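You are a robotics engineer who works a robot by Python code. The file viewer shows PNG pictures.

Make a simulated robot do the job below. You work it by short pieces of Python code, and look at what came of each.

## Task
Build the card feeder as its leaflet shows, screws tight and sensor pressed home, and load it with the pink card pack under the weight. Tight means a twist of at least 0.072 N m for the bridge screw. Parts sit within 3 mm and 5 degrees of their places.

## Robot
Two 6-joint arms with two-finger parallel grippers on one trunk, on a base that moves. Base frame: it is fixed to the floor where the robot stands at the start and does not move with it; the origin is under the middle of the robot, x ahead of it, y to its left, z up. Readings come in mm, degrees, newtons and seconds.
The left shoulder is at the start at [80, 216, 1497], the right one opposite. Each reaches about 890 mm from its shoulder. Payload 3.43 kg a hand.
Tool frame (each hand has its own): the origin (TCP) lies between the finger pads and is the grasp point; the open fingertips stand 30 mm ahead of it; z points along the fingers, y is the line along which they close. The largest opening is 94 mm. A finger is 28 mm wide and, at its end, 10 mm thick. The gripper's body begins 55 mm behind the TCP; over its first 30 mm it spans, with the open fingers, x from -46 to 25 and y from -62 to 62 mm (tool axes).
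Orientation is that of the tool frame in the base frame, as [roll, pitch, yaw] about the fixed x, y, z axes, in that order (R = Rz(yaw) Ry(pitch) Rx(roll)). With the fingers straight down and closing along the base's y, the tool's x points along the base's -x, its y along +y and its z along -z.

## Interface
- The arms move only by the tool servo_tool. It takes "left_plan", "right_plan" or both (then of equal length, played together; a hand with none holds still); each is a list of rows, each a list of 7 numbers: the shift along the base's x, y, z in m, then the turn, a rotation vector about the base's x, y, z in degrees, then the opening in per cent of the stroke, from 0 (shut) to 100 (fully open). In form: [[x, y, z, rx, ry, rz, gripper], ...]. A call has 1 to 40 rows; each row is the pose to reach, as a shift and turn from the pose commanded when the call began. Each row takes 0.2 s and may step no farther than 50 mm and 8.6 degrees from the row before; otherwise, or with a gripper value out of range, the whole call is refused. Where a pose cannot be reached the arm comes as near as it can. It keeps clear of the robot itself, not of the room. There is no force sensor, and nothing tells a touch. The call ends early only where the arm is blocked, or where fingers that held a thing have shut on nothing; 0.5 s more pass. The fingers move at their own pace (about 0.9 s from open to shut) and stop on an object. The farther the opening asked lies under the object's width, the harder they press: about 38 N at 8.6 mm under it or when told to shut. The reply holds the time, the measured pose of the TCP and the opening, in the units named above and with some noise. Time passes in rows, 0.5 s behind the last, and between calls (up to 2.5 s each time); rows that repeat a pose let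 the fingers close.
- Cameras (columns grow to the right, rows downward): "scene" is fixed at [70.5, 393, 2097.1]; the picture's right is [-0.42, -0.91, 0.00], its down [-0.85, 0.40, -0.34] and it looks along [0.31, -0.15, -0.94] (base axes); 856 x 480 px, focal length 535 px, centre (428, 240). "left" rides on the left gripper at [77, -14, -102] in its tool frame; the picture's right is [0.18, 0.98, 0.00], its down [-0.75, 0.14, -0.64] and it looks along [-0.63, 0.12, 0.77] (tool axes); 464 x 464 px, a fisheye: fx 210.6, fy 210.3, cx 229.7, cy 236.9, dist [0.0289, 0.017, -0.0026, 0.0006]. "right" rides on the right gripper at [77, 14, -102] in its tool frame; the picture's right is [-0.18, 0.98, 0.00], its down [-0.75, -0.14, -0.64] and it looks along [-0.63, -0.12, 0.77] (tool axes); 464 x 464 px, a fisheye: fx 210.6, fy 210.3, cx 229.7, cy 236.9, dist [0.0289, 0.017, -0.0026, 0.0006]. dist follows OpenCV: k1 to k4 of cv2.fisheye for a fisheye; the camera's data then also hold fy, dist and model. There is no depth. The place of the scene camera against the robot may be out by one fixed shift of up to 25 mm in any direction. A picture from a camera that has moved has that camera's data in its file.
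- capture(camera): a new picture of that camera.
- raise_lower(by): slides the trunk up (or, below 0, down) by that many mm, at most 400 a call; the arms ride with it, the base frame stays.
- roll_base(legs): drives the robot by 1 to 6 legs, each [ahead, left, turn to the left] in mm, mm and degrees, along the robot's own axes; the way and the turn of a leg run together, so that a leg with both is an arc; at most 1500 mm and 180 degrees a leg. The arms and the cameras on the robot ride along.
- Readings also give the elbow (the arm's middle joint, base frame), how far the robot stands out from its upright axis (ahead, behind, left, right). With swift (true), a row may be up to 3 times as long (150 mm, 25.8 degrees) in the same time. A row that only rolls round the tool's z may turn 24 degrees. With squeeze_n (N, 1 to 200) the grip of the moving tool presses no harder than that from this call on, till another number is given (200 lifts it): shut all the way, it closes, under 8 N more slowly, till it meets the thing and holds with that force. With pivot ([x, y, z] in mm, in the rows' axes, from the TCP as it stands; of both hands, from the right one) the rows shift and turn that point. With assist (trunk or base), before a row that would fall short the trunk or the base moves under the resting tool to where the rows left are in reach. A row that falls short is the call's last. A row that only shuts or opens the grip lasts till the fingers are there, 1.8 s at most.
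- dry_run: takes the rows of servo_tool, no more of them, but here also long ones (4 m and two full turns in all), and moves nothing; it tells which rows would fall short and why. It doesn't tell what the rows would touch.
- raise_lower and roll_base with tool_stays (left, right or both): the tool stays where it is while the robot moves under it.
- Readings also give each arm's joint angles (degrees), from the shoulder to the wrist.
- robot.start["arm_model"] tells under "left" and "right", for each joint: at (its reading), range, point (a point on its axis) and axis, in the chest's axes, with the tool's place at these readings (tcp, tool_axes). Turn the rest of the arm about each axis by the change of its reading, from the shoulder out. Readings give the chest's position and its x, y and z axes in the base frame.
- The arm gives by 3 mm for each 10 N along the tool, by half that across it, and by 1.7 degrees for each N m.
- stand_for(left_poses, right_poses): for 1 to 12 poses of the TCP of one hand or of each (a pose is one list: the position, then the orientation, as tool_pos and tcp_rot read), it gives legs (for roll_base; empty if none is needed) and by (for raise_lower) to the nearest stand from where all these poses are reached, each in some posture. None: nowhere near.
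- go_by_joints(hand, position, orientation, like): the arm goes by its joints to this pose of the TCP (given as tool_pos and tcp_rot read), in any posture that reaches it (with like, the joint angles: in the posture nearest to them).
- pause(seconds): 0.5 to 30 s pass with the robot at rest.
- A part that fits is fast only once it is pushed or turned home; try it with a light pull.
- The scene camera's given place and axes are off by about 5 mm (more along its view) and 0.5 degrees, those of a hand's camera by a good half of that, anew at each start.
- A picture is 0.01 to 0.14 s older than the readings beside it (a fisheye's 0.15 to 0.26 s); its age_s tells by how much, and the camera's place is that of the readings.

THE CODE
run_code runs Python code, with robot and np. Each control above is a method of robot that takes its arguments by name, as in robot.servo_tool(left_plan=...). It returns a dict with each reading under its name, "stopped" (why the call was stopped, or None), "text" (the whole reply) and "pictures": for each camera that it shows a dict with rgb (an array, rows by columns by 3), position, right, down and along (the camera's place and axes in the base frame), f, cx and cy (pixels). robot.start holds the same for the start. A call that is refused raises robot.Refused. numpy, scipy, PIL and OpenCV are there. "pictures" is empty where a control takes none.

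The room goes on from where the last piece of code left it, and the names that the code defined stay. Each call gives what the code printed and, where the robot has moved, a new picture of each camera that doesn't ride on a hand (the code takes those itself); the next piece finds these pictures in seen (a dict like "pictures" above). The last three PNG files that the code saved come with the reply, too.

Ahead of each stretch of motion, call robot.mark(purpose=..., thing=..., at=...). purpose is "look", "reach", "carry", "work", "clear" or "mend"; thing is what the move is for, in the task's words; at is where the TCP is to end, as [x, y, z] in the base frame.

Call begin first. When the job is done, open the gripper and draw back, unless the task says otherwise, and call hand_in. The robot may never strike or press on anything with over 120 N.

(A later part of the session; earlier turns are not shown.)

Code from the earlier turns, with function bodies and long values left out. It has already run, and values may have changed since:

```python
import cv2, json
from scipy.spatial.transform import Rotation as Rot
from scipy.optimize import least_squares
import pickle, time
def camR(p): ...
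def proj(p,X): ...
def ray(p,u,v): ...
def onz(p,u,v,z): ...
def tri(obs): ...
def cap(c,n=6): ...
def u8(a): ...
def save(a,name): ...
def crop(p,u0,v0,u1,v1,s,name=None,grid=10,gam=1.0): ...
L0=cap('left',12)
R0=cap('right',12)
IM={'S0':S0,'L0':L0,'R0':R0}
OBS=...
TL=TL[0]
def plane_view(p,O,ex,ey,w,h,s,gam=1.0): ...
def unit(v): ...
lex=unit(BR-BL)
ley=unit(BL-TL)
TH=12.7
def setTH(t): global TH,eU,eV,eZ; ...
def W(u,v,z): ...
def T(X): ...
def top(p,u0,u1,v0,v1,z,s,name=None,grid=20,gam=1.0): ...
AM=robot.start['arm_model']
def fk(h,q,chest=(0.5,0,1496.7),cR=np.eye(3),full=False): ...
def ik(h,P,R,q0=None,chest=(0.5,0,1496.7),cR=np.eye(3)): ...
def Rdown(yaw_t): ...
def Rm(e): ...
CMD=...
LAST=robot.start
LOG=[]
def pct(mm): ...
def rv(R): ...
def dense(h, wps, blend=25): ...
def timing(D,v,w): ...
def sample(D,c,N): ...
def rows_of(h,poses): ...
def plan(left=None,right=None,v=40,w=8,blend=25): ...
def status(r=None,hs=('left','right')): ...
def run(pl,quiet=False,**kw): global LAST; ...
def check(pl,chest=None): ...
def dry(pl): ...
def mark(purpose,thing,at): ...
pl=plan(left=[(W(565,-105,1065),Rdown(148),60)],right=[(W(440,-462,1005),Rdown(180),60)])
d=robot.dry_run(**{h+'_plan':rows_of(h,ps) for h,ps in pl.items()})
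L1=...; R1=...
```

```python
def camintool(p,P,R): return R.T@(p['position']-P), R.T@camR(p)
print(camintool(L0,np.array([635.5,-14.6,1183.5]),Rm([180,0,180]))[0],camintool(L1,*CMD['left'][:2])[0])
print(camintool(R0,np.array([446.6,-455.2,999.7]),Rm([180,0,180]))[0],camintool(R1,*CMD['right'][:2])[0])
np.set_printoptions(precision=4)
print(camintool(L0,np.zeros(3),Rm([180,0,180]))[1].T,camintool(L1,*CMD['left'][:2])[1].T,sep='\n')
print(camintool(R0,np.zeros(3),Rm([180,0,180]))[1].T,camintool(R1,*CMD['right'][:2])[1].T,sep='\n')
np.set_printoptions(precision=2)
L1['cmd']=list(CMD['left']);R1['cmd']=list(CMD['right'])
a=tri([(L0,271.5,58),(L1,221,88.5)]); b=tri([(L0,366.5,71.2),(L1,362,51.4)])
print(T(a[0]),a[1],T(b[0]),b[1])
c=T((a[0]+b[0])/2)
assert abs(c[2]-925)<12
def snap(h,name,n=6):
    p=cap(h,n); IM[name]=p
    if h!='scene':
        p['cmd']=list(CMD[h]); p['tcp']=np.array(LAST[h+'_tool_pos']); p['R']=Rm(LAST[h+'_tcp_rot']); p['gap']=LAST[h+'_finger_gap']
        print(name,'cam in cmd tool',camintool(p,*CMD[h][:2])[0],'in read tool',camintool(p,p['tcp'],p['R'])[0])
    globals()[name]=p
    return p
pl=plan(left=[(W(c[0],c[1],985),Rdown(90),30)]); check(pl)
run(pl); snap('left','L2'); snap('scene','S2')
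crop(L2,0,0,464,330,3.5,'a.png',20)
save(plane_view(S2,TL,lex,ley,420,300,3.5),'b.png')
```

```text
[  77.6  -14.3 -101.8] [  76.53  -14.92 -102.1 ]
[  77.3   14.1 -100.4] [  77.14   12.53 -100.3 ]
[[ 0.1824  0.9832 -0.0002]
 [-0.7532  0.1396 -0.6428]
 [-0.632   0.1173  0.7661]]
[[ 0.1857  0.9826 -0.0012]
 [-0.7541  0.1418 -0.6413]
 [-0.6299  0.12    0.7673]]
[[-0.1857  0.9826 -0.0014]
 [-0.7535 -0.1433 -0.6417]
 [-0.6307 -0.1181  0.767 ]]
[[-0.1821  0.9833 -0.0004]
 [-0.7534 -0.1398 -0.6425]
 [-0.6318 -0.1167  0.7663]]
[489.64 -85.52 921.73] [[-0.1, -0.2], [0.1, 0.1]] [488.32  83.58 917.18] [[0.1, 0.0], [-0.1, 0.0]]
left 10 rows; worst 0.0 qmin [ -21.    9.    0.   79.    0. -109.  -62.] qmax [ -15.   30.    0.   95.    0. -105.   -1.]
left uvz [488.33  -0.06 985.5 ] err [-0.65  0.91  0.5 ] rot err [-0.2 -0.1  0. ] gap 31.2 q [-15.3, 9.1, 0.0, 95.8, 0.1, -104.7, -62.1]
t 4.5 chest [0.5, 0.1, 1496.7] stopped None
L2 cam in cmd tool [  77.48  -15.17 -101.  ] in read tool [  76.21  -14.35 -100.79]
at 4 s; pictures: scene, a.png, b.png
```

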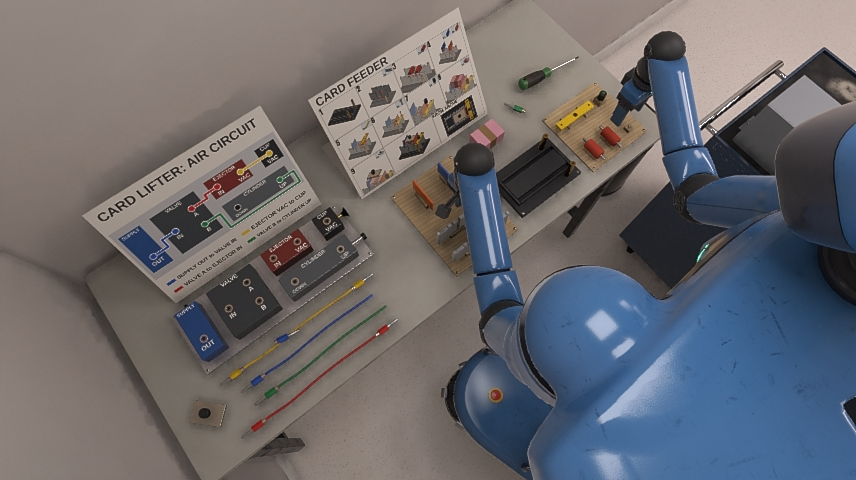

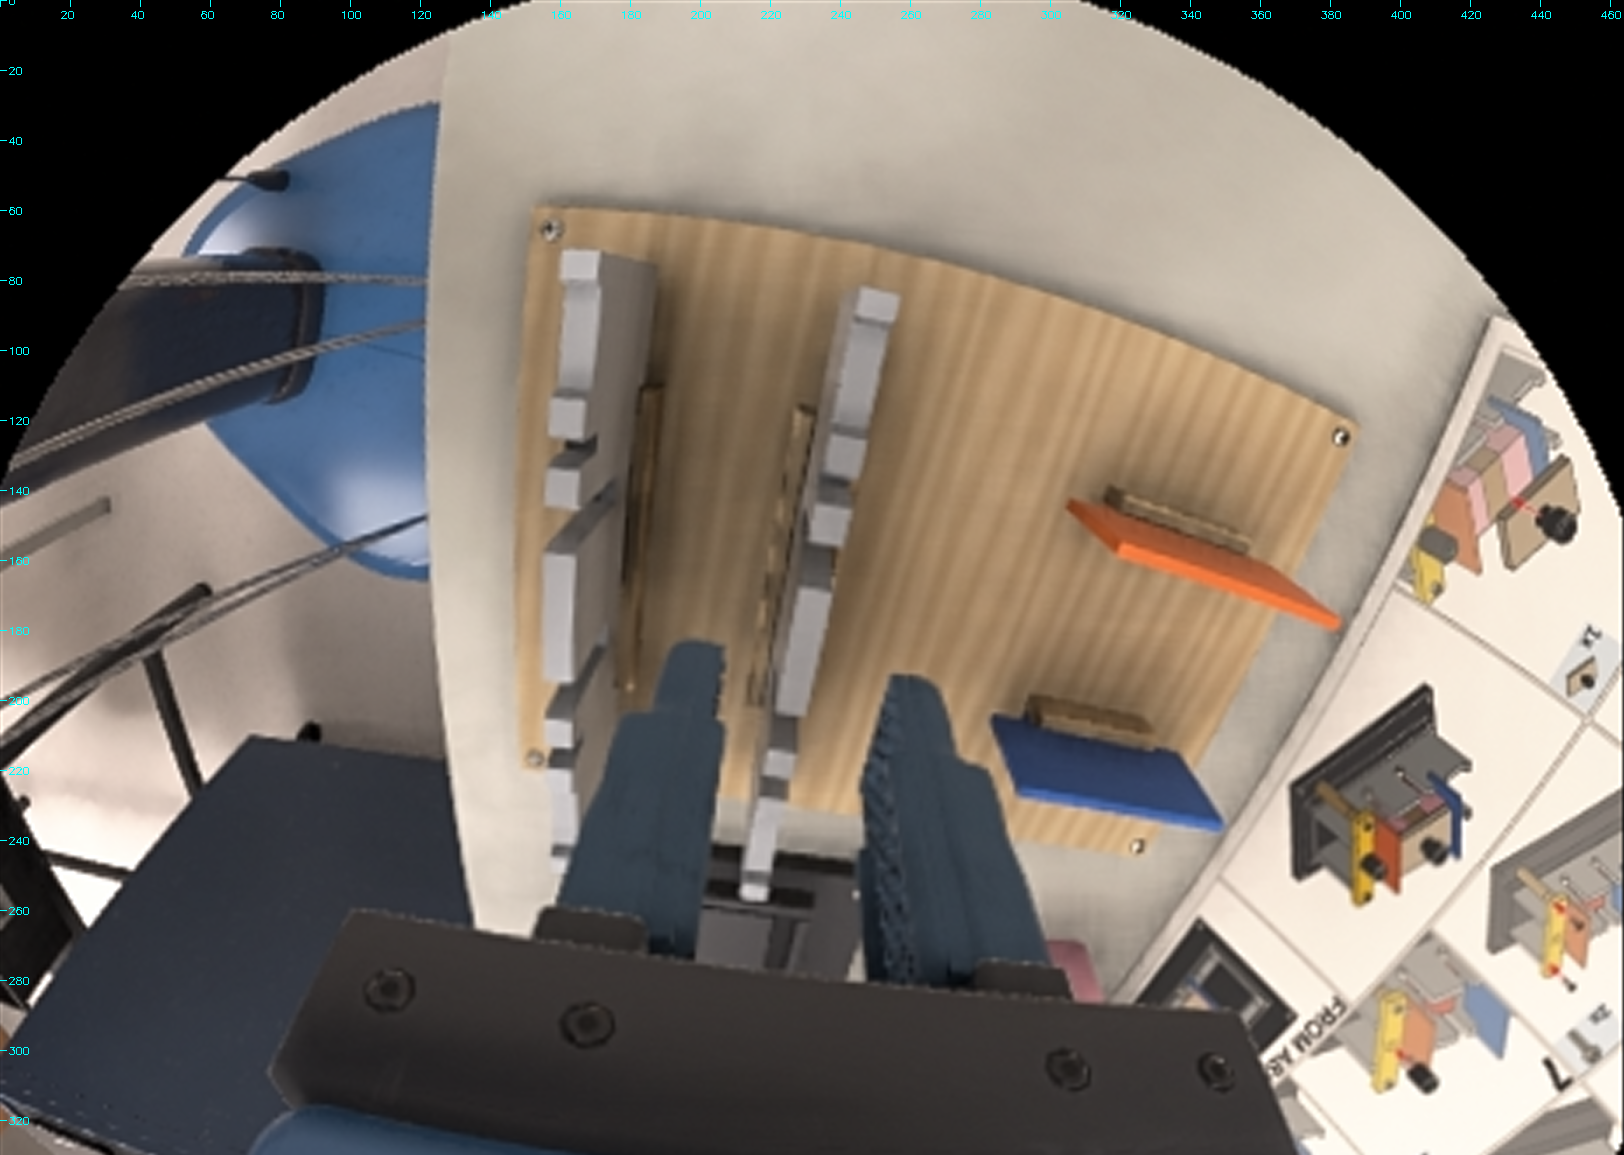

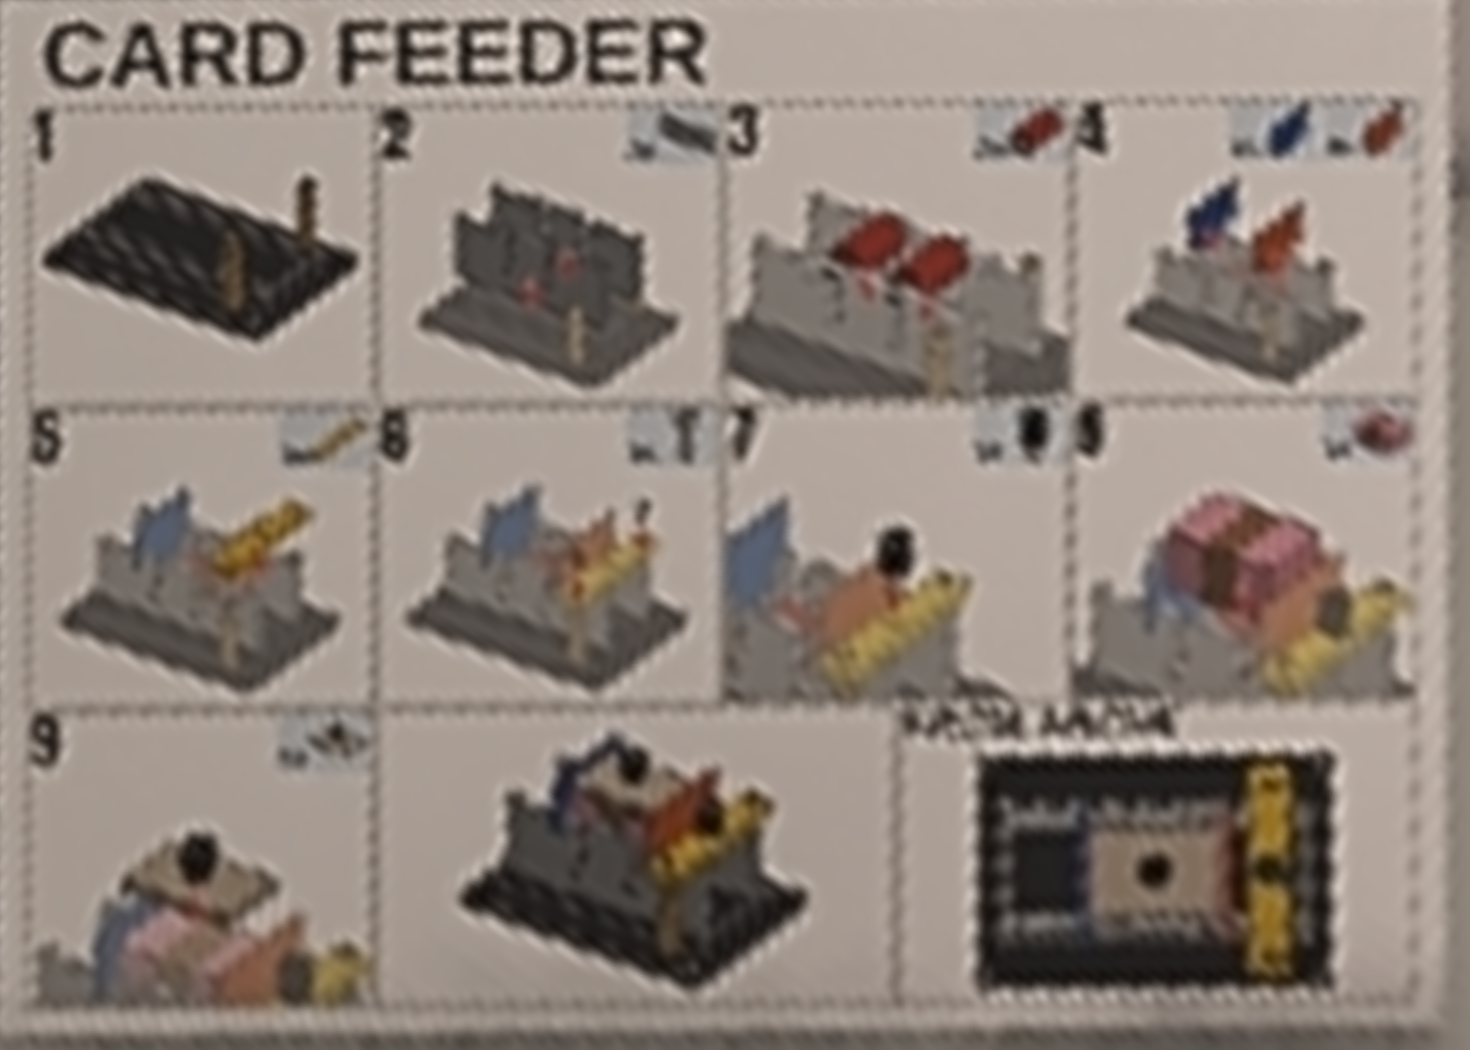

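```python
import os; print(os.cpu_count())
top(L2,410,520,-100,100,922,8,'a.png',10)
top(L1,405,560,-345,-125,868,7,'b.png',10,0.7)
top(R1,405,560,-345,-125,868,7,'c.png',10,0.6);
```

```text
2
at 4 s; pictures: a.png, b.png, c.png
```

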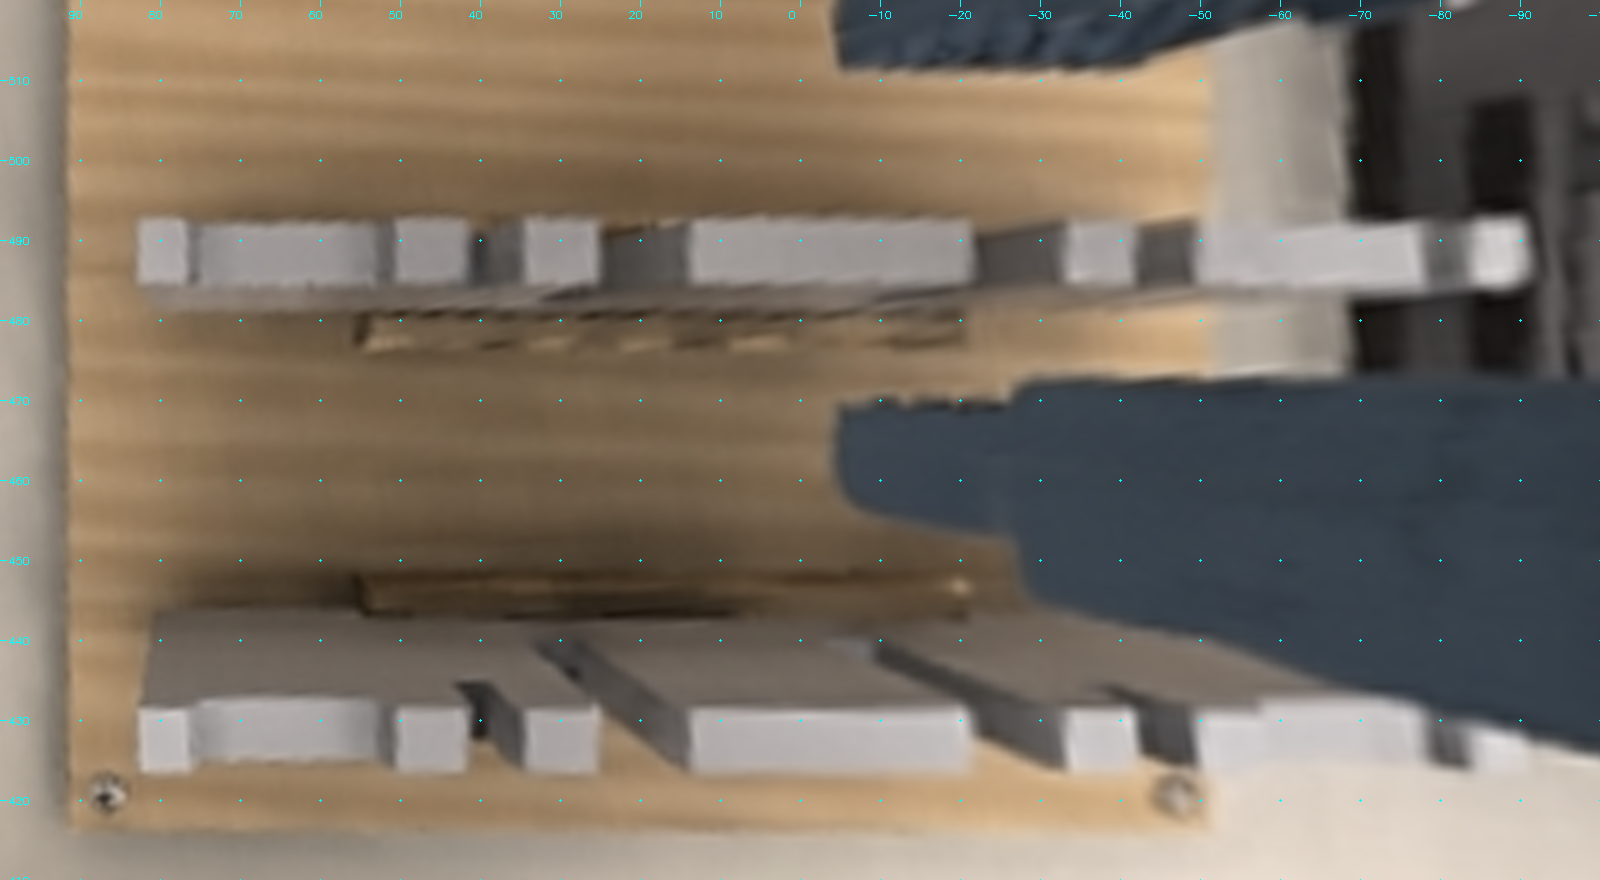

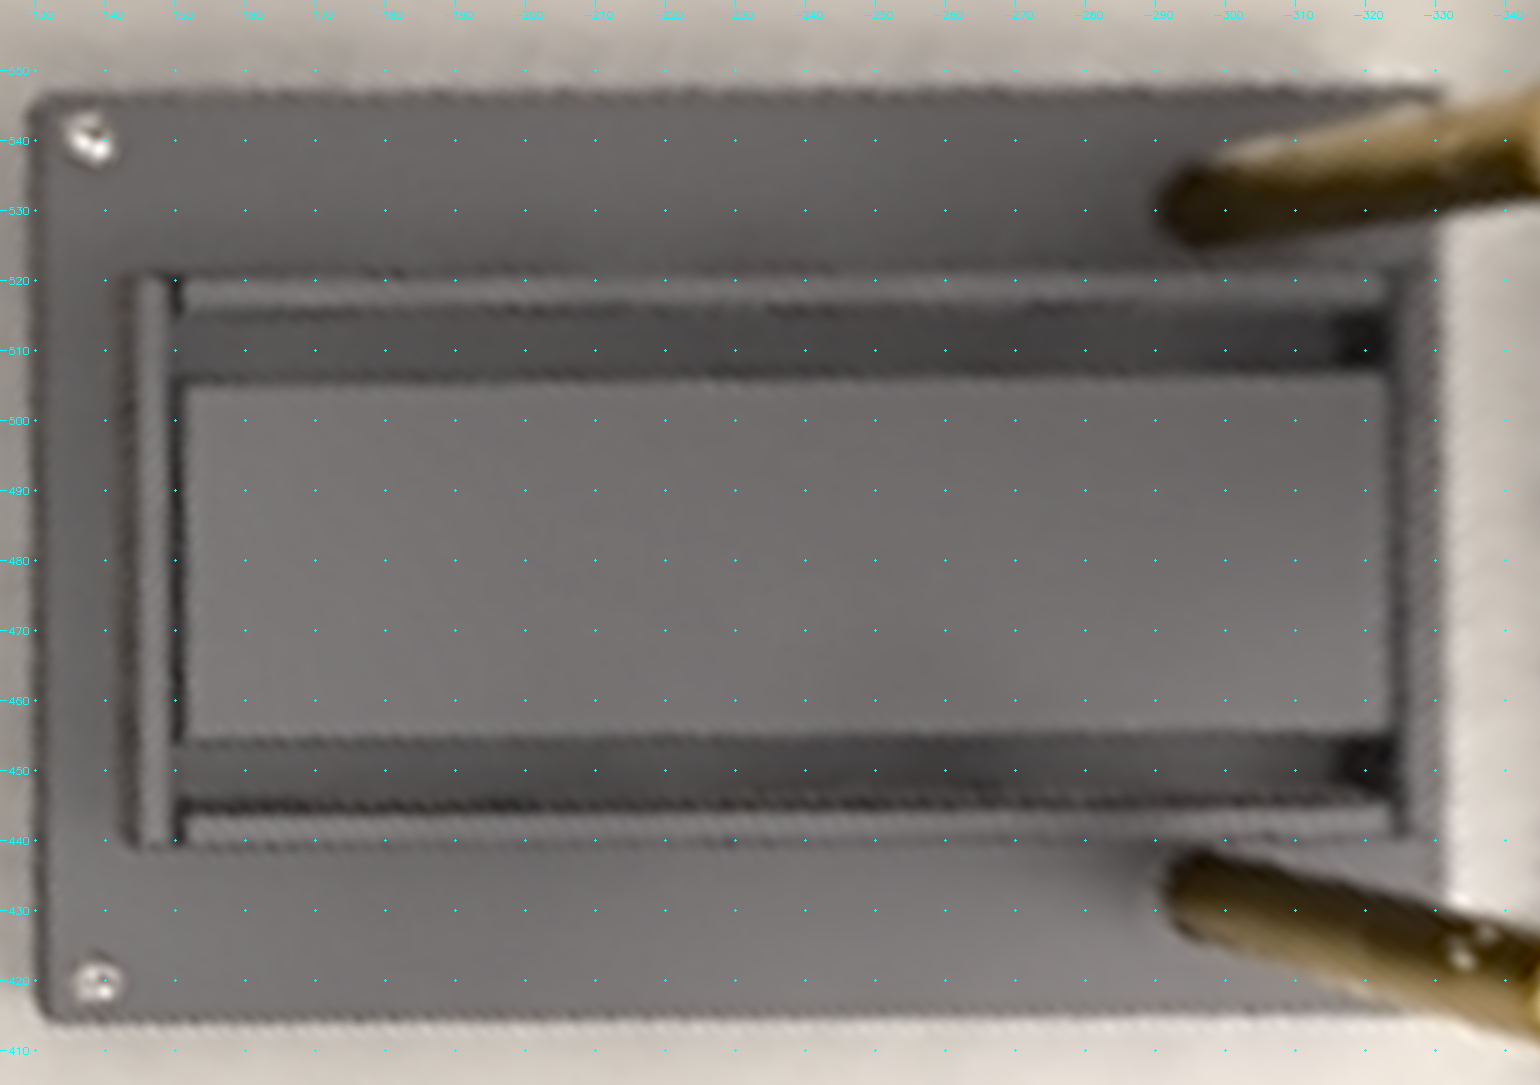

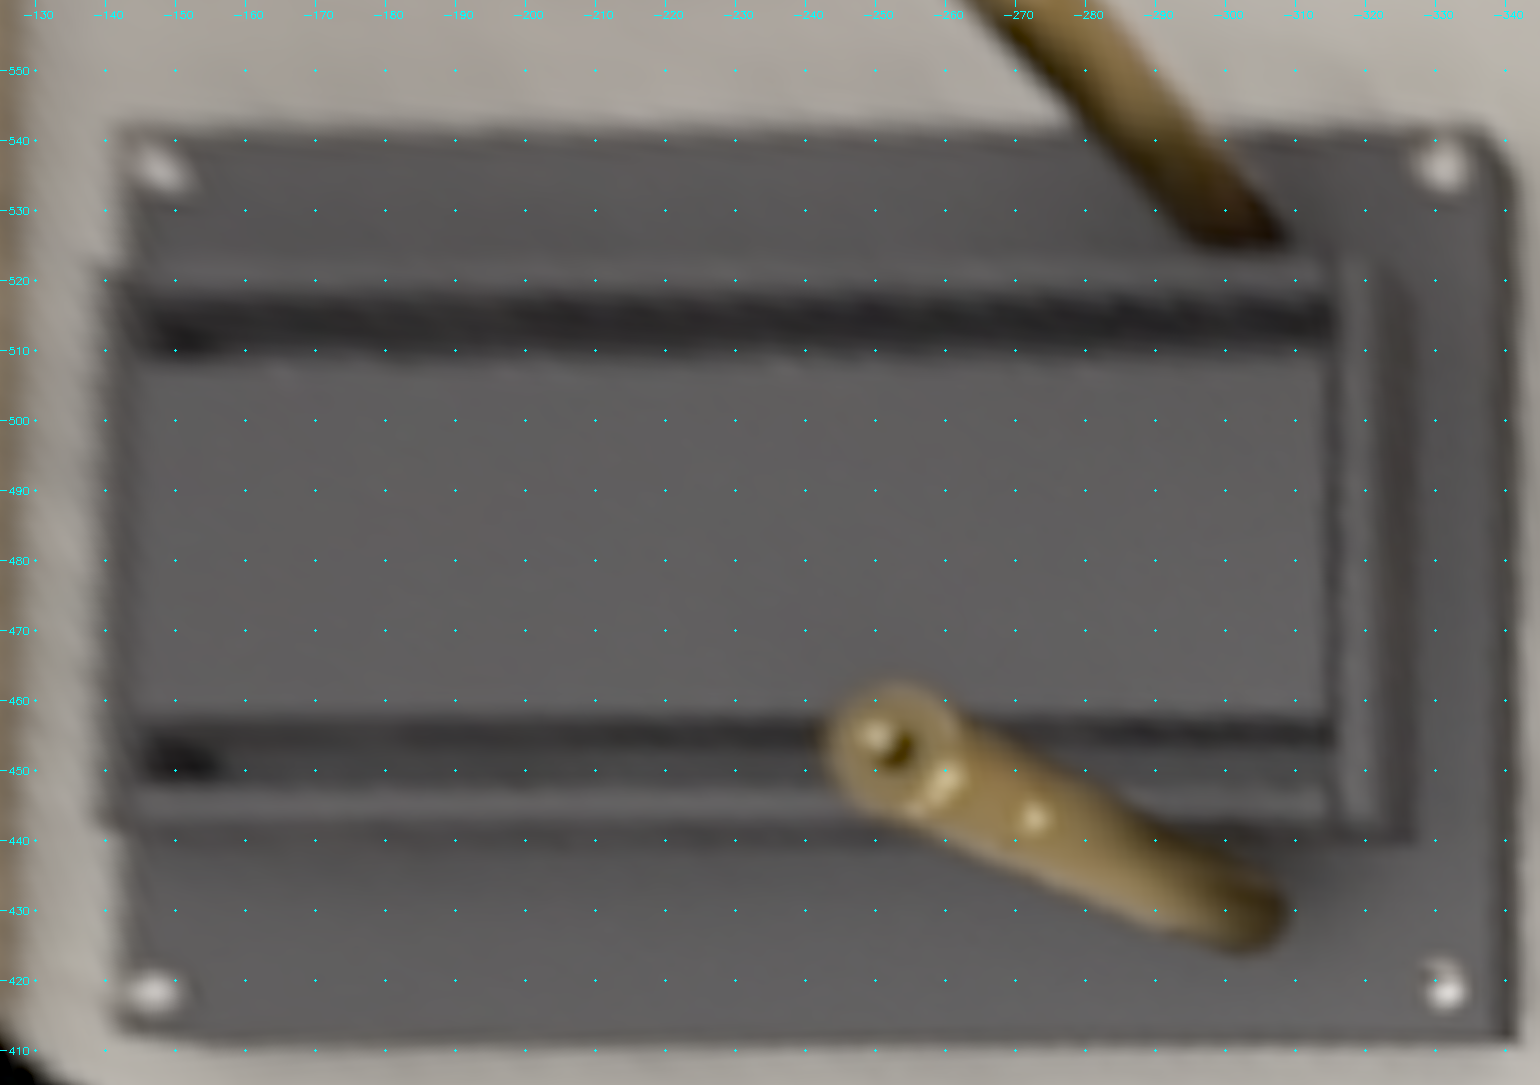

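```python
src=r'''
from scipy.ndimage import map_coordinates, gaussian_filter1d
from scipy.spatial import cKDTree
def RV(v): return cv2.Rodrigues(np.radians(np.asarray(v,float)))[0]
BT=np.array([eU,eV,eZ]).T
def orth(M):
    u,s,vt=np.linalg.svd(M); return u@vt
MOUNT={'left':(np.array([77,-14,-101.5]),orth(np.array([[.1835,.983,0],[-.7535,.1407,-.642],[-.631,.1178,.7666]]).T)),
       'right':(np.array([77,14,-101.5]),orth(np.array([[-.1835,.983,0],[-.7535,-.1407,-.642],[-.631,-.1178,.7666]]).T))}
def toolpose(n,PAR):
    p=IM[n]; h=p['cam']; d=PAR['im_'+n]; o=PAR['off_'+h]
    return p['cmd'][0]+BT@(o[:3]+d[:3]), RV(BT@d[3:])@p['cmd'][1]@RV(o[3:])
def campose(n,PAR_=None):
    PAR_=PAR if PAR_ is None else PAR_
    p=IM[n]; h=p['cam']; q=dict(p)
    if h=='scene':
        m=PAR_['m_scene']; R=camR(p)@RV(m[3:6]); pos=p['position']+m[:3]
    else:
        P,Rt=toolpose(n,PAR_); m=PAR_['m_'+h]; pos=P+Rt@(MOUNT[h][0]+m[:3]); R=Rt@MOUNT[h][1]@RV(m[3:6])
        q['fy']=p['fy']*(1+m[6]/100)
    q['f']=p['f']*(1+m[6]/100); q['cx']=p['cx']+m[7]; q['cy']=p['cy']+m[8]
    q['position']=pos; q['right'],q['down'],q['along']=R.T
    return q
def boxsegs(lo,hi):
    S=[]
    for ax in range(3):
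        o=[i for i in range(3) if i!=ax]
        for a in (lo,hi):
            for b in (lo,hi):
                p=np.zeros(3); p[o[0]]=a[o[0]]; p[o[1]]=b[o[1]]; q=p.copy(); p[ax]=lo[ax]; q[ax]=hi[ax]; S.append([p,q])
    return S
class Sh:
    def __init__(s,cam): s.S=[]; s.g=[]; s.use=[]; s.occ=[]; s.cam=cam; s.k=0
    def seg(s,S,use=True,same=False):
        for x in S:
            s.S.append(x); s.g.append(s.k); s.use.append(use)
            if not same: s.k+=1
        s.k+=1
    def box(s,lo,hi,use=True,edges=True):
        if edges: s.seg(boxsegs(lo,hi),use)
        s.occ.append(('b',np.array(lo,float),np.array(hi,float)))
    def circ(s,c,r,ax=2,use=True,n=24):
        t=np.arange(n+1)*2*np.pi/n; P=np.tile(np.array(c,float),(n+1,1)); r=r*(1+np.pi**2/n**2/3)
        P[:,(ax+1)%3]+=r*np.cos(t); P[:,(ax+2)%3]+=r*np.sin(t)
        s.seg(np.stack([P[:-1],P[1:]],1),use,True)
    def cyl(s,c,r,a0,a1,ax=2,use=(True,True,True),r1=None):
        r1=r if r1 is None else r1
        c=np.array(c,float); c0=c.copy(); c1=c.copy(); c0[ax]=a0; c1[ax]=a1
        if use[0] is not None: s.circ(c0,r,ax,use[0])
        if use[1] is not None: s.circ(c1,r1,ax,use[1])
        i,j=(ax+1)%3,(ax+2)%3; d=s.cam-c; D=max(np.hypot(d[i],d[j]),r*1.0001); ph=np.arctan2(d[j],d[i]); al=np.arccos(r/D)
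        for sg in (1,-1):
            e=np.zeros(3); e[i]=np.cos(ph+sg*al); e[j]=np.sin(ph+sg*al); s.seg([[c0+e*r,c1+e*r1]],use[2])
        s.occ.append(('c',c,min(r,r1),a0,a1,ax))
def hit(occ,X,C,eps=0.12):
    D=C-X; D=np.where(np.abs(D)<1e-9,1e-9,D); H=np.zeros(len(X),bool)
    for o in occ:
        if o[0]=='b':
            t0=(o[1]+eps-X)/D; t1=(o[2]-eps-X)/D; a=np.minimum(t0,t1).max(1); b=np.maximum(t0,t1).min(1)
        else:
            _,c,r,a0,a1,ax=o; ij=[(ax+1)%3,(ax+2)%3]; x=(X-c)[:,ij]; d=D[:,ij]; r=r*0.985-eps/2
            A=(d*d).sum(1); B=(x*d).sum(1); Cc=(x*x).sum(1)-r*r; ds=B*B-A*Cc; sq=np.sqrt(np.maximum(ds,0))
            t0=(a0+eps-X[:,ax])/D[:,ax]; t1=(a1-eps-X[:,ax])/D[:,ax]
            a=np.maximum((-B-sq)/A,np.minimum(t0,t1)); b=np.where(ds>0,np.minimum((-B+sq)/A,np.maximum(t0,t1)),-9)
        H|=(a<b)&(b>0)&(a<1)
    return H
def objpose(o,n,PAR):
    sh,parent=OBJ[o]; d=PAR['p_'+o]
    if parent is None: P,R=np.zeros(3),BT
    elif parent in('left','right'):
        P,R=toolpose(n if IM[n]['cam']==parent else IM[n]['with'][parent],PAR)
        R=R@HELD0[o]
    else: P,R=objpose(parent,n,PAR)
    return P+R@d[:3], R@RV([d[3],d[4],0])@RV([0,0,d[5]])
def shape(o,n,PAR,C):
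    P,R=objpose(o,n,PAR); s=Sh(R.T@(C-P)); SHAPE[OBJ[o][0]](s,*PAR['s_'+OBJ[o][0]]); return s,P,R
BODY={'left':np.array([[98,256],[170,269],[260,280],[357,286],[380,330],[400,464],[40,464],[50,340],[73,305]]),
      'right':np.array([[108,278],[200,271],[290,258],[355,249],[378,300],[412,380],[412,464],[70,464],[75,360],[90,318]])}
BM={h:cv2.fillPoly(np.zeros((464,464),np.uint8),[BODY[h].astype(np.int32)],1) for h in BODY}
for h in BM:
    yy,xx=np.mgrid[:464,:464]; BM[h][np.hypot(xx-229.7,yy-236.9)>244]=1
def fingers(gap):
    g=gap/2; o=[]
    for sg in(1,-1):
        for (y0,y1,z0,z1,x) in [(g-.8,g+12,5,32,14.5),(g-1.5,g+24,-60,9,16.5)]:
            o.append(('b',np.array([-x,min(sg*y0,sg*y1),z0]),np.array([x,max(sg*y0,sg*y1),z1])))
    return o
def samples(n,step=2.0,prox=None):
    q=campose(n); C=q['position']; h=q['cam']; prox=prox or {'left':2.2,'right':3.0,'scene':2.0}[h]
    shs={o:shape(o,n,PAR,C) for o in SEEN[n]}; rec=[]
    for k,(o,(s,P,R)) in enumerate(shs.items()):
        S=np.array(s.S)@R.T+P; uv=proj(q,S); L=np.minimum(np.linalg.norm(uv[:,1]-uv[:,0],axis=1),500)
        m=np.maximum(1,np.round(L/step)).astype(int); m=np.minimum(m,60); idx=np.repeat(np.arange(len(S)),m); t=np.concatenate([(np.arange(x)+.5)/x for x in m])
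        rec.append((np.full(len(idx),k),idx,t,S[idx,0]+(S[idx,1]-S[idx,0])*t[:,None],S[idx,1]-S[idx,0],np.array(s.g)[idx]+1000*k,np.array(s.use)[idx],np.minimum(1,(L/m)[idx]/step)))
    K,I,Tt,X,D,G,U,Wt=[np.concatenate(x) for x in zip(*rec)]
    vis=((X-C)@q['along'])>5
    for o,(s,P,R) in shs.items(): vis&=~hit(s.occ,(X-P)@R,s.cam)
    uv=proj(q,X); H_,W_=q['rgb'].shape[:2]; vis&=(uv[:,0]>3)&(uv[:,1]>3)&(uv[:,0]<W_-4)&(uv[:,1]<H_-4)
    ui=np.clip(np.round(uv).astype(int),0,[W_-1,H_-1])
    if h!='scene':
        vis&=BM[h][ui[:,1],ui[:,0]]==0
        P,R=toolpose(n,PAR); vis&=~hit(fingers(q['gap']),(X-P)@R,R.T@(C-P))
    for h2,n2 in q.get('with',{}).items():
        P,R=toolpose(n2,PAR); vis&=~hit(fingers(IM[n2]['gap'])+[('b',np.array([-48,-66,-200]),np.array([30,66,-53]))],(X-P)@R,R.T@(C-P))
    for poly in q.get('mask',[]):
        vis&=cv2.fillPoly(np.zeros((H_,W_),np.uint8),[np.array(poly,np.int32)],1)[ui[:,1],ui[:,0]]==0
    tg=proj(q,X+0.05*D/np.maximum(np.linalg.norm(D,axis=1),1e-6)[:,None])-uv; tg/=np.maximum(np.linalg.norm(tg,axis=1),1e-9)[:,None]
    N=np.stack([-tg[:,1],tg[:,0]],1)
    K,I,Tt,uv,N,G,U,Wt=[x[vis] for x in (K,I,Tt,uv,N,G,U,Wt)]
    ok=U.copy()
    if len(uv):
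        pr=cKDTree(uv).query_pairs(prox+1.2,output_type='ndarray')
        if len(pr):
            a,b=pr.T; dd=uv[b]-uv[a]; par=np.abs((N[a]*N[b]).sum(1))
            for x,y in((a,b),(b,a)):
                dn=np.abs((dd*N[x]).sum(1)); bad=(G[x]!=G[y])&(((par>.8)&(dn>0.3)&(dn<prox))|((par<=.8)&(np.linalg.norm(dd,axis=1)<prox*.6)))
                ok[x[bad]]=False
    return dict(K=K,I=I,t=Tt,uv=uv,N=N,ok=ok,w=Wt,objs=list(shs),G=G)
def lin(p):
    if 'lin' not in p: p['lin']=(255*(np.clip(p['rgb'],0,255)/255)**GAM).astype(np.float32)
    return p['lin']
def assoc(n,rng=2.5,prox=None):
    s=samples(n,prox=prox); im=lin(IM[n]); ts=np.arange(-rng-1.5,rng+1.51,.25)
    if len(s['uv'])==0: s['m']=s['uv']; s['good']=s['ok']; return s
    Pp=(s['uv'][:,None]+ts[None,:,None]*s['N'][:,None]); tg=np.stack([s['N'][:,1],-s['N'][:,0]],1)[:,None]
    pr=sum(cv2.remap(im,(Pp+k*tg)[...,0].astype(np.float32),(Pp+k*tg)[...,1].astype(np.float32),cv2.INTER_CUBIC) for k in(-.6,0,.6))/3
    g=np.linalg.norm(gaussian_filter1d(pr,2,axis=1,order=1),axis=2)*4
    loc=np.zeros_like(g,bool); loc[:,1:-1]=(g[:,1:-1]>g[:,:-2])&(g[:,1:-1]>=g[:,2:]); loc&=np.abs(ts)<=rng
    sc=np.where(loc,g*np.exp(-ts**2/(2*(rng*.8)**2)),0); j=np.clip(sc.argmax(1),1,len(ts)-2); i=np.arange(len(j))
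    a,b,c=g[i,j-1],g[i,j],g[i,j+1]; d=ts[j]+.25*np.clip(.5*(a-c)/np.minimum(a-2*b+c,-1e-6),-1,1)
    s['good']=s['ok']&(sc.max(1)>0)&(b>6); s['m']=s['uv']+d[:,None]*s['N']; s['w']=s['w']*np.minimum(1,b/25)**2; s['d']=d
    cnt=np.bincount(s['G'][s['good']],minlength=s['G'].max()+1); s['w']=s['w']/(1+cnt[s['G']]/15)
    return s
def imres(n,s,PAR,only=None,base=None):
    q=campose(n,PAR); g=s['good']; K=s['K'][g]; I=s['I'][g]; t=s['t'][g]; out=np.zeros(len(K)) if base is None else base.copy()
    X=np.zeros((len(K),3)); sel=np.zeros(len(K),bool)
    for k,o in enumerate(s['objs']):
        m=K==k
        if not m.any() or (only is not None and o not in only): continue
        sh,P,R=shape(o,n,PAR,q['position']); S=np.array(sh.S)[I[m]]
        X[m]=(S[:,0]+(S[:,1]-S[:,0])*t[m][:,None])@R.T+P; sel|=m
    if sel.any(): out[sel]=((proj(q,X[sel])-s['m'][g][sel])*s['N'][g][sel]).sum(1)
    return out
def chain(o):
    c=[o]
    while OBJ[c[-1]][1] in OBJ: c.append(OBJ[c[-1]][1])
    return c
def affected(key,n):
    h=IM[n]['cam']
    if key in('m_'+h,'off_'+h,'im_'+n): return list(SEEN[n])
    out=[]
    for o in SEEN[n]:
        c=chain(o); root=OBJ[c[-1]][1]
        if key=='s_'+OBJ[o][0] or (key[:2]=='p_' and key[2:] in c): out.append(o)
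        elif root in('left','right') and root!=h and key in('off_'+root,'im_'+IM[n]['with'][root]): out.append(o)
    return out
def extra(ims,PAR):
    r=[]
    for n in ims:
        p=IM[n]; h=p['cam']
        if h!='scene':
            P,R=toolpose(n,PAR)
            r+=[(P-p['tcp'])/.7,rv(R@p['R'].T)/.12,(P+R@MOUNT[h][0]-p['position'])/.8,rv(R@MOUNT[h][1]@camR(p).T)/.15]
        if n in PTS:
            q=campose(n,PAR)
            for o,fn,uv,sg in PTS[n]:
                P,R=objpose(o,n,PAR); x=fn(*PAR['s_'+OBJ[o][0]]) if callable(fn) else fn
                r.append((proj(q,P+R@np.array(x,float))-uv)/sg)
    return np.concatenate(r) if r else np.zeros(0)
def fit(ims,keys,rngs=(3,2,1.5,1.2),show=True,sig=0.3,prox=None):
    global ASC
    var=[(k,i) for k in keys for i in range(len(PAR[k])) if PRI[k][1][i]>0]
    for rng in rngs:
        ASC={n:assoc(n,rng,prox) for n in ims}
        r0={n:imres(n,ASC[n],PAR) for n in ims}; e0=extra(ims,PAR); J=[]
        for k,i in var:
            Q=dict(PAR); Q[k]=PAR[k].copy(); Q[k][i]+=.01; col=[]
            for n in ims:
                af=affected(k,n); col.append((imres(n,ASC[n],Q,af,r0[n])-r0[n])/.01 if af else np.zeros(len(r0[n])))
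            col.append((extra(ims,Q)-e0)/.01); J.append(np.concatenate(col))
        J=np.array(J).T; r=np.concatenate([r0[n] for n in ims]+[e0]); w0=np.concatenate([ASC[n]['w'][ASC[n]['good']] for n in ims]); ne=len(w0)
        x0=np.array([PAR[k][i]-PRI[k][0][i] for k,i in var]); ps=np.array([PRI[k][1][i] for k,i in var]); dx=np.zeros(len(var))
        for it in range(12):
            rr=r+J@dx; c=max(0.35,rng*0.7**it); w=np.r_[w0/(1+(rr[:ne]/c)**2)**2/sig**2,np.ones(len(e0))]
            Hh=J.T@(J*w[:,None])+np.diag(1/ps**2); dx=-np.linalg.solve(Hh,J.T@(w*r)+x0/ps**2)
        for (k,i),d in zip(var,dx): PAR[k][i]+=d
    sd=np.sqrt(np.diag(np.linalg.inv(Hh)))
    if show:
        print({n:(len(r0[n]),round(float(np.median(np.abs(imres(n,ASC[n],PAR)))),2)) for n in ims if len(r0[n])})
        for k in keys:
            s=np.zeros(len(PAR[k]))
            for (kk,i),x in zip(var,sd):
                if kk==k: s[i]=x
            if show is True or not k.startswith('im_'): print(k,PAR[k],'+-',s)
def setp(k,v,s):
    PAR[k]=np.array(v,float); PRI[k]=(np.array(v,float),np.ones(len(v))*np.array(s,float))
def overlay(n,box=None,s=4,name=None,gam=0.8,at=None,half=40,both=False,rot=False):
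    if at is not None:
        c=np.round(proj(campose(n),at)); box=(c[0]-half,c[1]-half,c[0]+half,c[1]+half)
    u0,v0,u1,v1=box; a=crop(IM[n],u0,v0,u1,v1,s,None,20 if s<6 else 10,gam); raw=a.copy(); sm=samples(n,step=1.5 if s<8 else 1)
    for uv,ok in zip(sm['uv'],sm['ok']):
        cv2.circle(a,(int(round((uv[0]-u0)*s)),int(round((uv[1]-v0)*s))),1,(0,255,0) if ok else (255,0,255),-1)
    if both: a=np.hstack([raw,a])
    if name: save(a,name)
    return a
def reg(n,objs,sp=.5,sr=.12):
    SEEN[n]=list(objs)
    if IM[n]['cam']!='scene': setp('im_'+n,[0]*6,[sp]*3+[sr]*3)
'''
open('fitlib.py','w').write(src)
PAR={};PRI={};OBJ={};SHAPE={};SEEN={};HELD0={};PTS={};GAM=1.0
exec(src)
def sh_box(s,a,b,h): s.box([-a/2,-b/2,-h],[a/2,b/2,0])
def sh_tray(s,a,b,h): s.box([-a/2,-b/2,0],[a/2,b/2,h])
def sh_table(s,w):
    s.seg([[[0,0,0],[0,w/2,0]],[[0,w/2,0],[0,w,0]],[[0,0,0],[500,0,0]],[[0,w,0],[500,w,0]]],False); s.occ.append(('b',np.array([0,0,-30.]),np.array([600,w,0.])))
def sh_base(s,a,b,h,h2,gi,go,gl,ro,pu,pv,pr,ph):
    s.box([-a/2,-b/2,0],[a/2,b/2,h]); s.box([-gi,-gl+1,h],[gi,gl-1,h2])
    for g in(1,-1):
        s.box([min(g*go,g*ro),-gl+1,h],[max(g*go,g*ro),gl-1,h2]); s.box([-ro,min(g*gl,g*(gl+4)),h],[ro,max(g*gl,g*(gl+4)),h2],False)
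        s.cyl([g*pu,pv,0],pr,h,ph,use=(False,True,True)); s.circ([g*pu,pv,ph],2.1)
def sh_wall(s,t,L,H,a,b,c,d,e,f,d1,d2,d3):
    pr=[(a,0),(a+1.5,-3),(a+1.5,-d1),(b-1.5,-d1),(b-1.5,-3),(b,0),(c,0),(c+1,-2),(c+1,-d2),(d-1,-d2),(d-1,-2),(d,0),(e,0),(e+1,-d3),(f-1,-d3),(f,0),(L,0),(L,-H)]
    pr=[(-x,z) for x,z in pr[::-1]]+pr
    for (x0,z0),(x1,z1) in zip(pr,pr[1:]+pr[:1]):
        for g in(1,-1): s.seg([[[g*t/2,x0,z0],[g*t/2,x1,z1]]],not(z0==-H and z1==-H))
        s.seg([[[-t/2,x0,z0],[t/2,x0,z0]]],z0==0)
    for g in(1,-1):
        for x0,x1,z in[(-1,a,0),(0,a+1.5,-3),(b,c,0),(b-1.5,c+1,-3),(d,e,0),(f,L,0),(-1,L,-d1),(b,L,-d2),(d-1,L,-d3)]:
            s.box([-t/2,min(g*x0,g*x1),-H],[t/2,max(g*x0,g*x1),z],edges=False)
def sh_bridge(s,w,L,h,d,r,R):
    s.box([-w/2,-L/2,-h],[w/2,L/2,0]); s.circ([0,d,0],r); s.circ([0,-d,0],r); s.circ([0,0,0],R)
def sh_roller(s,R,L,r,l):
    s.cyl([0,0,0],R,-L/2,L/2,0); s.cyl([0,0,0],r,-l/2,-L/2,0,use=(True,False,True)); s.cyl([0,0,0],r,L/2,l/2,0,use=(False,True,True))
def addshape(n,f,v,s): SHAPE[n]=f; setp('s_'+n,v,s)
def addobj(n,sh,parent,pose,sg): OBJ[n]=(sh,parent); setp('p_'+n,pose,sg)
addshape('table',sh_table,[1400],0)
OBJ['tab']=('table',None); setp('p_tab',[0,0,854,0,0,0],[0,0,10,0,0,0])
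addshape('lt',sh_tray,[266,197,4],[10,10,1]); addobj('lt','lt','tab',[531,-6,0,0,0,0],[10,10,0,0,0,2])
addshape('rt',sh_tray,[200,198,4],[10,10,1]); addobj('rt','rt','tab',[499,-464,0,0,0,0],[10,10,0,0,0,2])
addshape('base',sh_base,[136,206,6,15,25.5,35.5,87,40,50,-66,7,68],[5,5,1,3,1,1,0,1,2,3,1,5]); addobj('base','base','tab',[480.5,-234,0,0,0,0],[10,10,0,0,0,2])
addshape('wall',sh_wall,[8,86,62,17.5,29,38,45,54,79,32,12,4],[1,3,3,2,2,2,2,2,2,5,4,2])
addobj('wf0','wall','tab',[489,-3,68,0,0,0],[5,5,5,.2,3,2]); addobj('wn0','wall','tab',[428,-3,68,0,0,0],[5,5,5,.2,3,2])
addshape('blue',sh_box,[80,4,50],[5,1,10]); addobj('blue0','blue','tab',[603,-46,65,0,0,0],[5,5,10,5,.2,2])
addshape('orange',sh_box,[80,4,50],[5,1,10]); addobj('orange0','orange','tab',[603,33,65,0,0,0],[5,5,10,5,.2,2])
addshape('bridge',sh_bridge,[22,120,8,50,2.3,6],[3,5,3,1,1,1]); addobj('bridge0','bridge','tab',[548,-426,34,0,0,0],[8,8,8,.2,.2,2])
addshape('roller',sh_roller,[15,48,3,76],[2,4,1,5]); addobj('rol1_0','roller','tab',[444,-402,24,0,0,0],[8,8,8,0,.2,2]); addobj('rol2_0','roller','tab',[444,-462,24,0,0,0],[8,8,8,0,.2,2])
for h in('left','right'):
    setp('m_'+h,[0]*9,[2,2,2,.35,.35,.35,.3,.7,.7]); setp('off_'+h,[0]*6,[1.2]*3+[.15]*3)
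setp('m_scene',[0]*9,[15,15,15,.6,.6,.6,.3,.5,.5])
L0.update(cmd=[np.array([635.5,-14.6,1183.5]),Rm([180,0,180]),100.],tcp=np.array(robot.start['left_tool_pos']),R=Rm(robot.start['left_tcp_rot']),gap=94)
R0.update(cmd=[np.array([446.6,-455.2,999.7]),Rm([180,0,180]),100.],tcp=np.array(robot.start['right_tool_pos']),R=Rm(robot.start['right_tcp_rot']),gap=94)
WORLD=['lt','rt','base','wf0','wn0','blue0','orange0','bridge0','rol1_0','rol2_0']
ims=['L0','L1','L2','R0','R1']
for n in ims: reg(n,WORLD)
for a,b in [((L1,276.5,134),(L2,291,226.5)),((L1,292,189),(L2,349,236)),((L1,337.5,119),(L2,319.5,157)),((L1,344.5,173.5),(L2,382.5,178))]: 
    x=tri([a,b]); print(T(x[0]),x[1])
x=tri([(L1,70.2,212.4),(L0,90,115),(R1,265.8,226.5)]); print(T(x[0]),x[1])
x=tri([(L1,35,144),(L0,89,41.5),(R1,279.5,118)]); print(T(x[0]),x[1])
overlay('L1',(0,0,400,250),4,'a.png'); overlay('R1',(130,90,464,270),4,'b.png'); overlay('L2',(130,40,400,280),4,'c.png');
```

```text
[563.27 -43.28 909.07] [[0.3, 0.5], [-0.5, -0.1]]
[644.18 -42.7  908.32] [[0.0, 0.0], [-0.0, -0.0]]
[564.01  37.54 909.17] [[-0.3, -0.4], [0.4, 0.0]]
[643.97  38.18 908.68] [[0.1, 0.1], [-0.1, -0.0]]
[ 545.8  -433.01  874.7 ] [[-0.0, -0.9], [0.8, -1.0], [-0.6, 1.3]]
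[ 402.56 -403.53  873.78] [[-0.6, -0.2], [0.7, -0.2], [-0.2, 0.4]]
Traceback (most recent call last):
  File "code11", line 260, in <module>
    overlay('L1',(0,0,400,250),4,'a.png'); overlay('R1',(130,90,464,270),4,'b.png'); overlay('L2',(130,40,400,280),4,'c.png');
    ~~~~~~~^^^^^^^^^^^^^^^^^^^^^^^^^^^^^^
KeyError: 'gap'
at 4 s; pictures: none, as the robot has not moved
```

```python
rr=LOG[0][1]
for p,h in((L1,'left'),(R1,'right')): p.update(tcp=np.array(rr[h+'_tool_pos']),R=Rm(rr[h+'_tcp_rot']),gap=rr[h+'_finger_gap'])
# coarse start from hand-picked points
OBS['L1']={'lt_nr':(188.5,33.8),'lt_fr':(255.6,191.7),'lt_fl':(359.4,160),'b_nl':(163.3,58.5),'b_fl':(201.4,136.6),'post_n':(55.3,134.3),'post_f':(94.8,191),'rt_fl':(106.6,213),'br_l':(84.6,202.8),'br_c':(70.2,212.4),'br_r':(58,220.7)}
OBS['L2']={'lt_nl':(157.5,65.7),'lt_nr':(152.8,216.6),'lt_fl':(383.1,124.7),'lt_fr':(325,241.7)}
OBS['R1']={'rt_nr':(151.2,142.4),'rt_nl':(304.5,114.6),'b_nr':(339,127.4),'b_fr':(333.2,210.3),'b_nl':(445.5,129.8),'b_fl':(426.2,198.5),'post_n':(388.8,152.2),'post_f':(371.6,227.3),'br_c':(265.8,226.5),'br_r':(230.8,231.8)}
def lm(name):
    a,b=name.split('_') if '_' in name else (name,'')
    if a in('lt','rt','b'):
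        su=1 if b[0]=='f' else -1; sv=1 if b[1]=='l' else -1
        return ('base' if a=='b' else a),(lambda A,B,h,*x:[su*(A/2-6.5),sv*(B/2-6.5),h+1])
    if a=='post': return 'base',(lambda *x:[x[8]*(1 if b=='f' else -1),x[9],x[11]])
    if a=='br': return 'bridge0',(lambda w,L,h,d,*x:[0,{'l':d,'c':0,'r':-d}[b],0])
for n in ims: PTS[n]=[(*lm(k),np.array(uv),0.4) for k,uv in OBS[n].items() if lm(k)]
def fitpts(ims,keys):
    var=[(k,i) for k in keys for i in range(len(PAR[k])) if PRI[k][1][i]>0]
    def f(x):
        for (k,i),v in zip(var,x): PAR[k][i]=v
        return np.r_[extra(ims,PAR),[(PAR[k][i]-PRI[k][0][i])/PRI[k][1][i] for k,i in var]]
    s=least_squares(f,[PAR[k][i] for k,i in var],loss='soft_l1',f_scale=2); f(s.x); print('cost',s.cost,len(s.fun))
    for k in keys: print(k,PAR[k])
CAL=['m_left','m_right','off_left','off_right']
fitpts(ims,CAL+['im_'+n for n in ims]+['p_tab','p_lt','p_rt','p_base','p_bridge0','s_lt','s_rt','s_base','s_bridge'])
```

```text
cost 26.931693960389296 251
m_left [ 0.53  1.63  0.81  0.03  0.04  0.03  0.13 -0.21  0.13]
m_right [ 1.29 -0.71 -0.86 -0.28  0.1  -0.06 -0.08 -0.03 -0.35]
off_left [-0.02  0.04  0.32 -0.06 -0.05 -0.  ]
off_right [ 0.18 -0.5  -0.32  0.01 -0.02 -0.02]
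im_L0 [ 0.06  0.04 -0.24  0.01  0.03 -0.04]
im_L1 [ 0.24 -0.39  0.34 -0.    0.    0.  ]
im_L2 [-0.31  0.35 -0.03 -0.06 -0.04  0.04]
im_R0 [ 0.09  0.45  0.06  0.05 -0.02 -0.05]
im_R1 [-0.06 -0.57 -0.12 -0.05 -0.01  0.07]
p_tab [  0.     0.   852.95   0.     0.     0.  ]
p_lt [530.42  -1.27   0.     0.     0.     0.28]
p_rt [ 498.09 -462.09    0.      0.      0.      0.2 ]
p_base [ 481.53 -232.03    0.      0.      0.      0.28]
p_bridge0 [ 547.79 -432.12   20.13   -0.     -0.      0.33]
s_lt [268.08 198.55   3.94]
s_rt [200.27 198.84   2.33]
s_base [135.39 203.58   7.94  15.    25.5   35.5   87.    40.    49.79 -65.99   7.    70.61]
s_bridge [ 22.   120.     8.    50.18   2.3    6.  ]
at 4 s; pictures: none, as the robot has not moved
```

```python
setp('p_blue0',[604,-42,56,0,0,0.3],[5,5,10,5,.2,2]); setp('p_orange0',[604,38.5,56,0,0,0.3],[5,5,10,5,.2,2])
setp('p_wf0',[488,-1.5,68,0,0,.3],[5,5,5,.2,3,2]); setp('p_wn0',[427,-1.8,68,0,0,.3],[5,5,5,.2,3,2])
setp('p_bridge0',[547.8,-432.1,20,0,0,.3],[8,8,8,.2,.2,2])
setp('p_rol1_0',[442,-402.5,20,0,0,.3],[8,8,8,0,.2,2]); setp('p_rol2_0',[442,-462.5,20,0,0,.3],[8,8,8,0,.2,2])
for n in ims: PTS[n]=[(o,f,uv,0.7) for o,f,uv,s in PTS[n]]
t=time.time()
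KEYS=CAL+['im_'+n for n in ims]+['p_tab']+['p_'+o for o in WORLD]+sorted({'s_'+OBJ[o][0] for o in WORLD})
fit(ims,KEYS,(3,3,2,1.5,1.2)); print(time.time()-t)
overlay('L1',(0,0,400,250),4,'a.png'); overlay('R1',(130,90,464,270),4.8,'b.png'); overlay('L2',(130,40,400,280),5,'c.png');
```

```text
{'L0': (1038, 0.15), 'L1': (1223, 0.11), 'L2': (674, 0.12), 'R0': (324, 0.15), 'R1': (534, 0.13)}
m_left [ 0.25  0.33  1.44  0.2  -0.03  0.05  0.13 -0.66 -0.2 ] +- [0.65 0.7  1.49 0.13 0.16 0.12 0.16 0.52 0.5 ]
m_right [ 0.78 -1.12 -1.55 -0.11 -0.01 -0.13 -0.14  0.13 -0.05] +- [1.34 1.26 1.49 0.17 0.19 0.13 0.25 0.61 0.58]
off_left [-0.01  0.01  0.31 -0.06 -0.05 -0.  ] +- [0.39 0.39 0.4  0.08 0.08 0.08]
off_right [ 0.18 -0.52 -0.31  0.01 -0.02 -0.02] +- [0.47 0.47 0.47 0.09 0.09 0.09]
im_L0 [ 0.04 -0.05 -0.49 -0.01  0.04 -0.07] +- [0.37 0.36 0.36 0.07 0.08 0.07]
im_L1 [ 0.31 -0.3   0.72 -0.02  0.03 -0.05] +- [0.33 0.33 0.31 0.07 0.07 0.07]
im_L2 [-0.35  0.35 -0.18 -0.08 -0.09  0.13] +- [0.4  0.4  0.35 0.08 0.08 0.07]
im_R0 [ 0.04  0.39  0.03  0.04 -0.   -0.07] +- [0.39 0.38 0.39 0.08 0.09 0.08]
im_R1 [-0.01 -0.48 -0.08 -0.05 -0.02  0.08] +- [0.39 0.38 0.39 0.08 0.09 0.08]
p_tab [  0.     0.   851.36   0.     0.     0.  ] +- [0.   0.   1.57 0.   0.   0.  ]
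p_lt [529.9   -1.46   0.     0.     0.     0.23] +- [0.58 0.53 0.   0.   0.   0.15]
p_rt [ 496.98 -462.91    0.      0.      0.      0.28] +- [1.21 1.12 0.   0.   0.   0.19]
p_base [ 480.89 -232.55    0.      0.      0.      0.29] +- [0.77 0.73 0.   0.   0.   0.14]
p_wf0 [489.76  -1.75  72.16   0.14  -0.18   0.18] +- [0.59 0.55 0.52 0.14 0.19 0.15]
p_wn0 [429.66  -2.04  72.14   0.06  -0.43   0.22] +- [0.7  0.63 0.58 0.14 0.35 0.15]
p_blue0 [605.7  -41.34  56.68   0.84   0.01   0.13] +- [0.56 0.48 0.48 0.22 0.18 0.22]
p_orange0 [604.5   38.87  57.26   0.75   0.     0.17] +- [0.54 0.52 0.53 0.19 0.18 0.19]
p_bridge0 [ 547.07 -432.73   21.62   -0.03    0.02    0.3 ] +- [1.12 1.04 0.42 0.18 0.19 0.21]
p_rol1_0 [ 441.9  -402.92   17.7     0.      0.      0.24] +- [1.11 1.02 0.35 0.   0.19 0.28]
p_rol2_0 [ 442.21 -463.13   17.47    0.     -0.02    0.38] +- [1.23 1.13 0.43 0.   0.19 0.3 ]
s_base [136.08 204.66   8.78  21.02  24.75  35.5   87.    39.05  50.04 -66.26   6.58  71.99] +- [0.33 0.49 0.33 0.32 0.09 1.   0.   0.13 0.14 0.22 0.07 0.38]
s_blue [78.11  4.14 50.17] +- [0.5  0.13 0.48]
s_bridge [ 22.22 120.93   8.67  50.23   2.39   5.78] +- [0.19 0.62 0.37 0.36 0.26 0.21]
s_lt [269.87 199.25   3.81] +- [0.75 0.52 0.5 ]
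s_orange [79.74  3.89 45.04] +- [0.42 0.11 0.55]
s_roller [13.97 48.65  1.79 76.13] +- [0.08 0.25 0.11 0.79]
s_rt [199.58 199.15   3.64] +- [0.55 0.66 0.49]
s_wall [ 7.83 84.97 62.   17.24 29.02 37.73 44.78 53.36 78.84 31.62 13.78  5.1 ] +- [0.05 0.24 3.   0.11 0.15 0.21 0.32 0.18 0.33 3.35 0.61 0.24]
4.925810813903809
at 4 s; pictures: a.png, b.png, c.png
```

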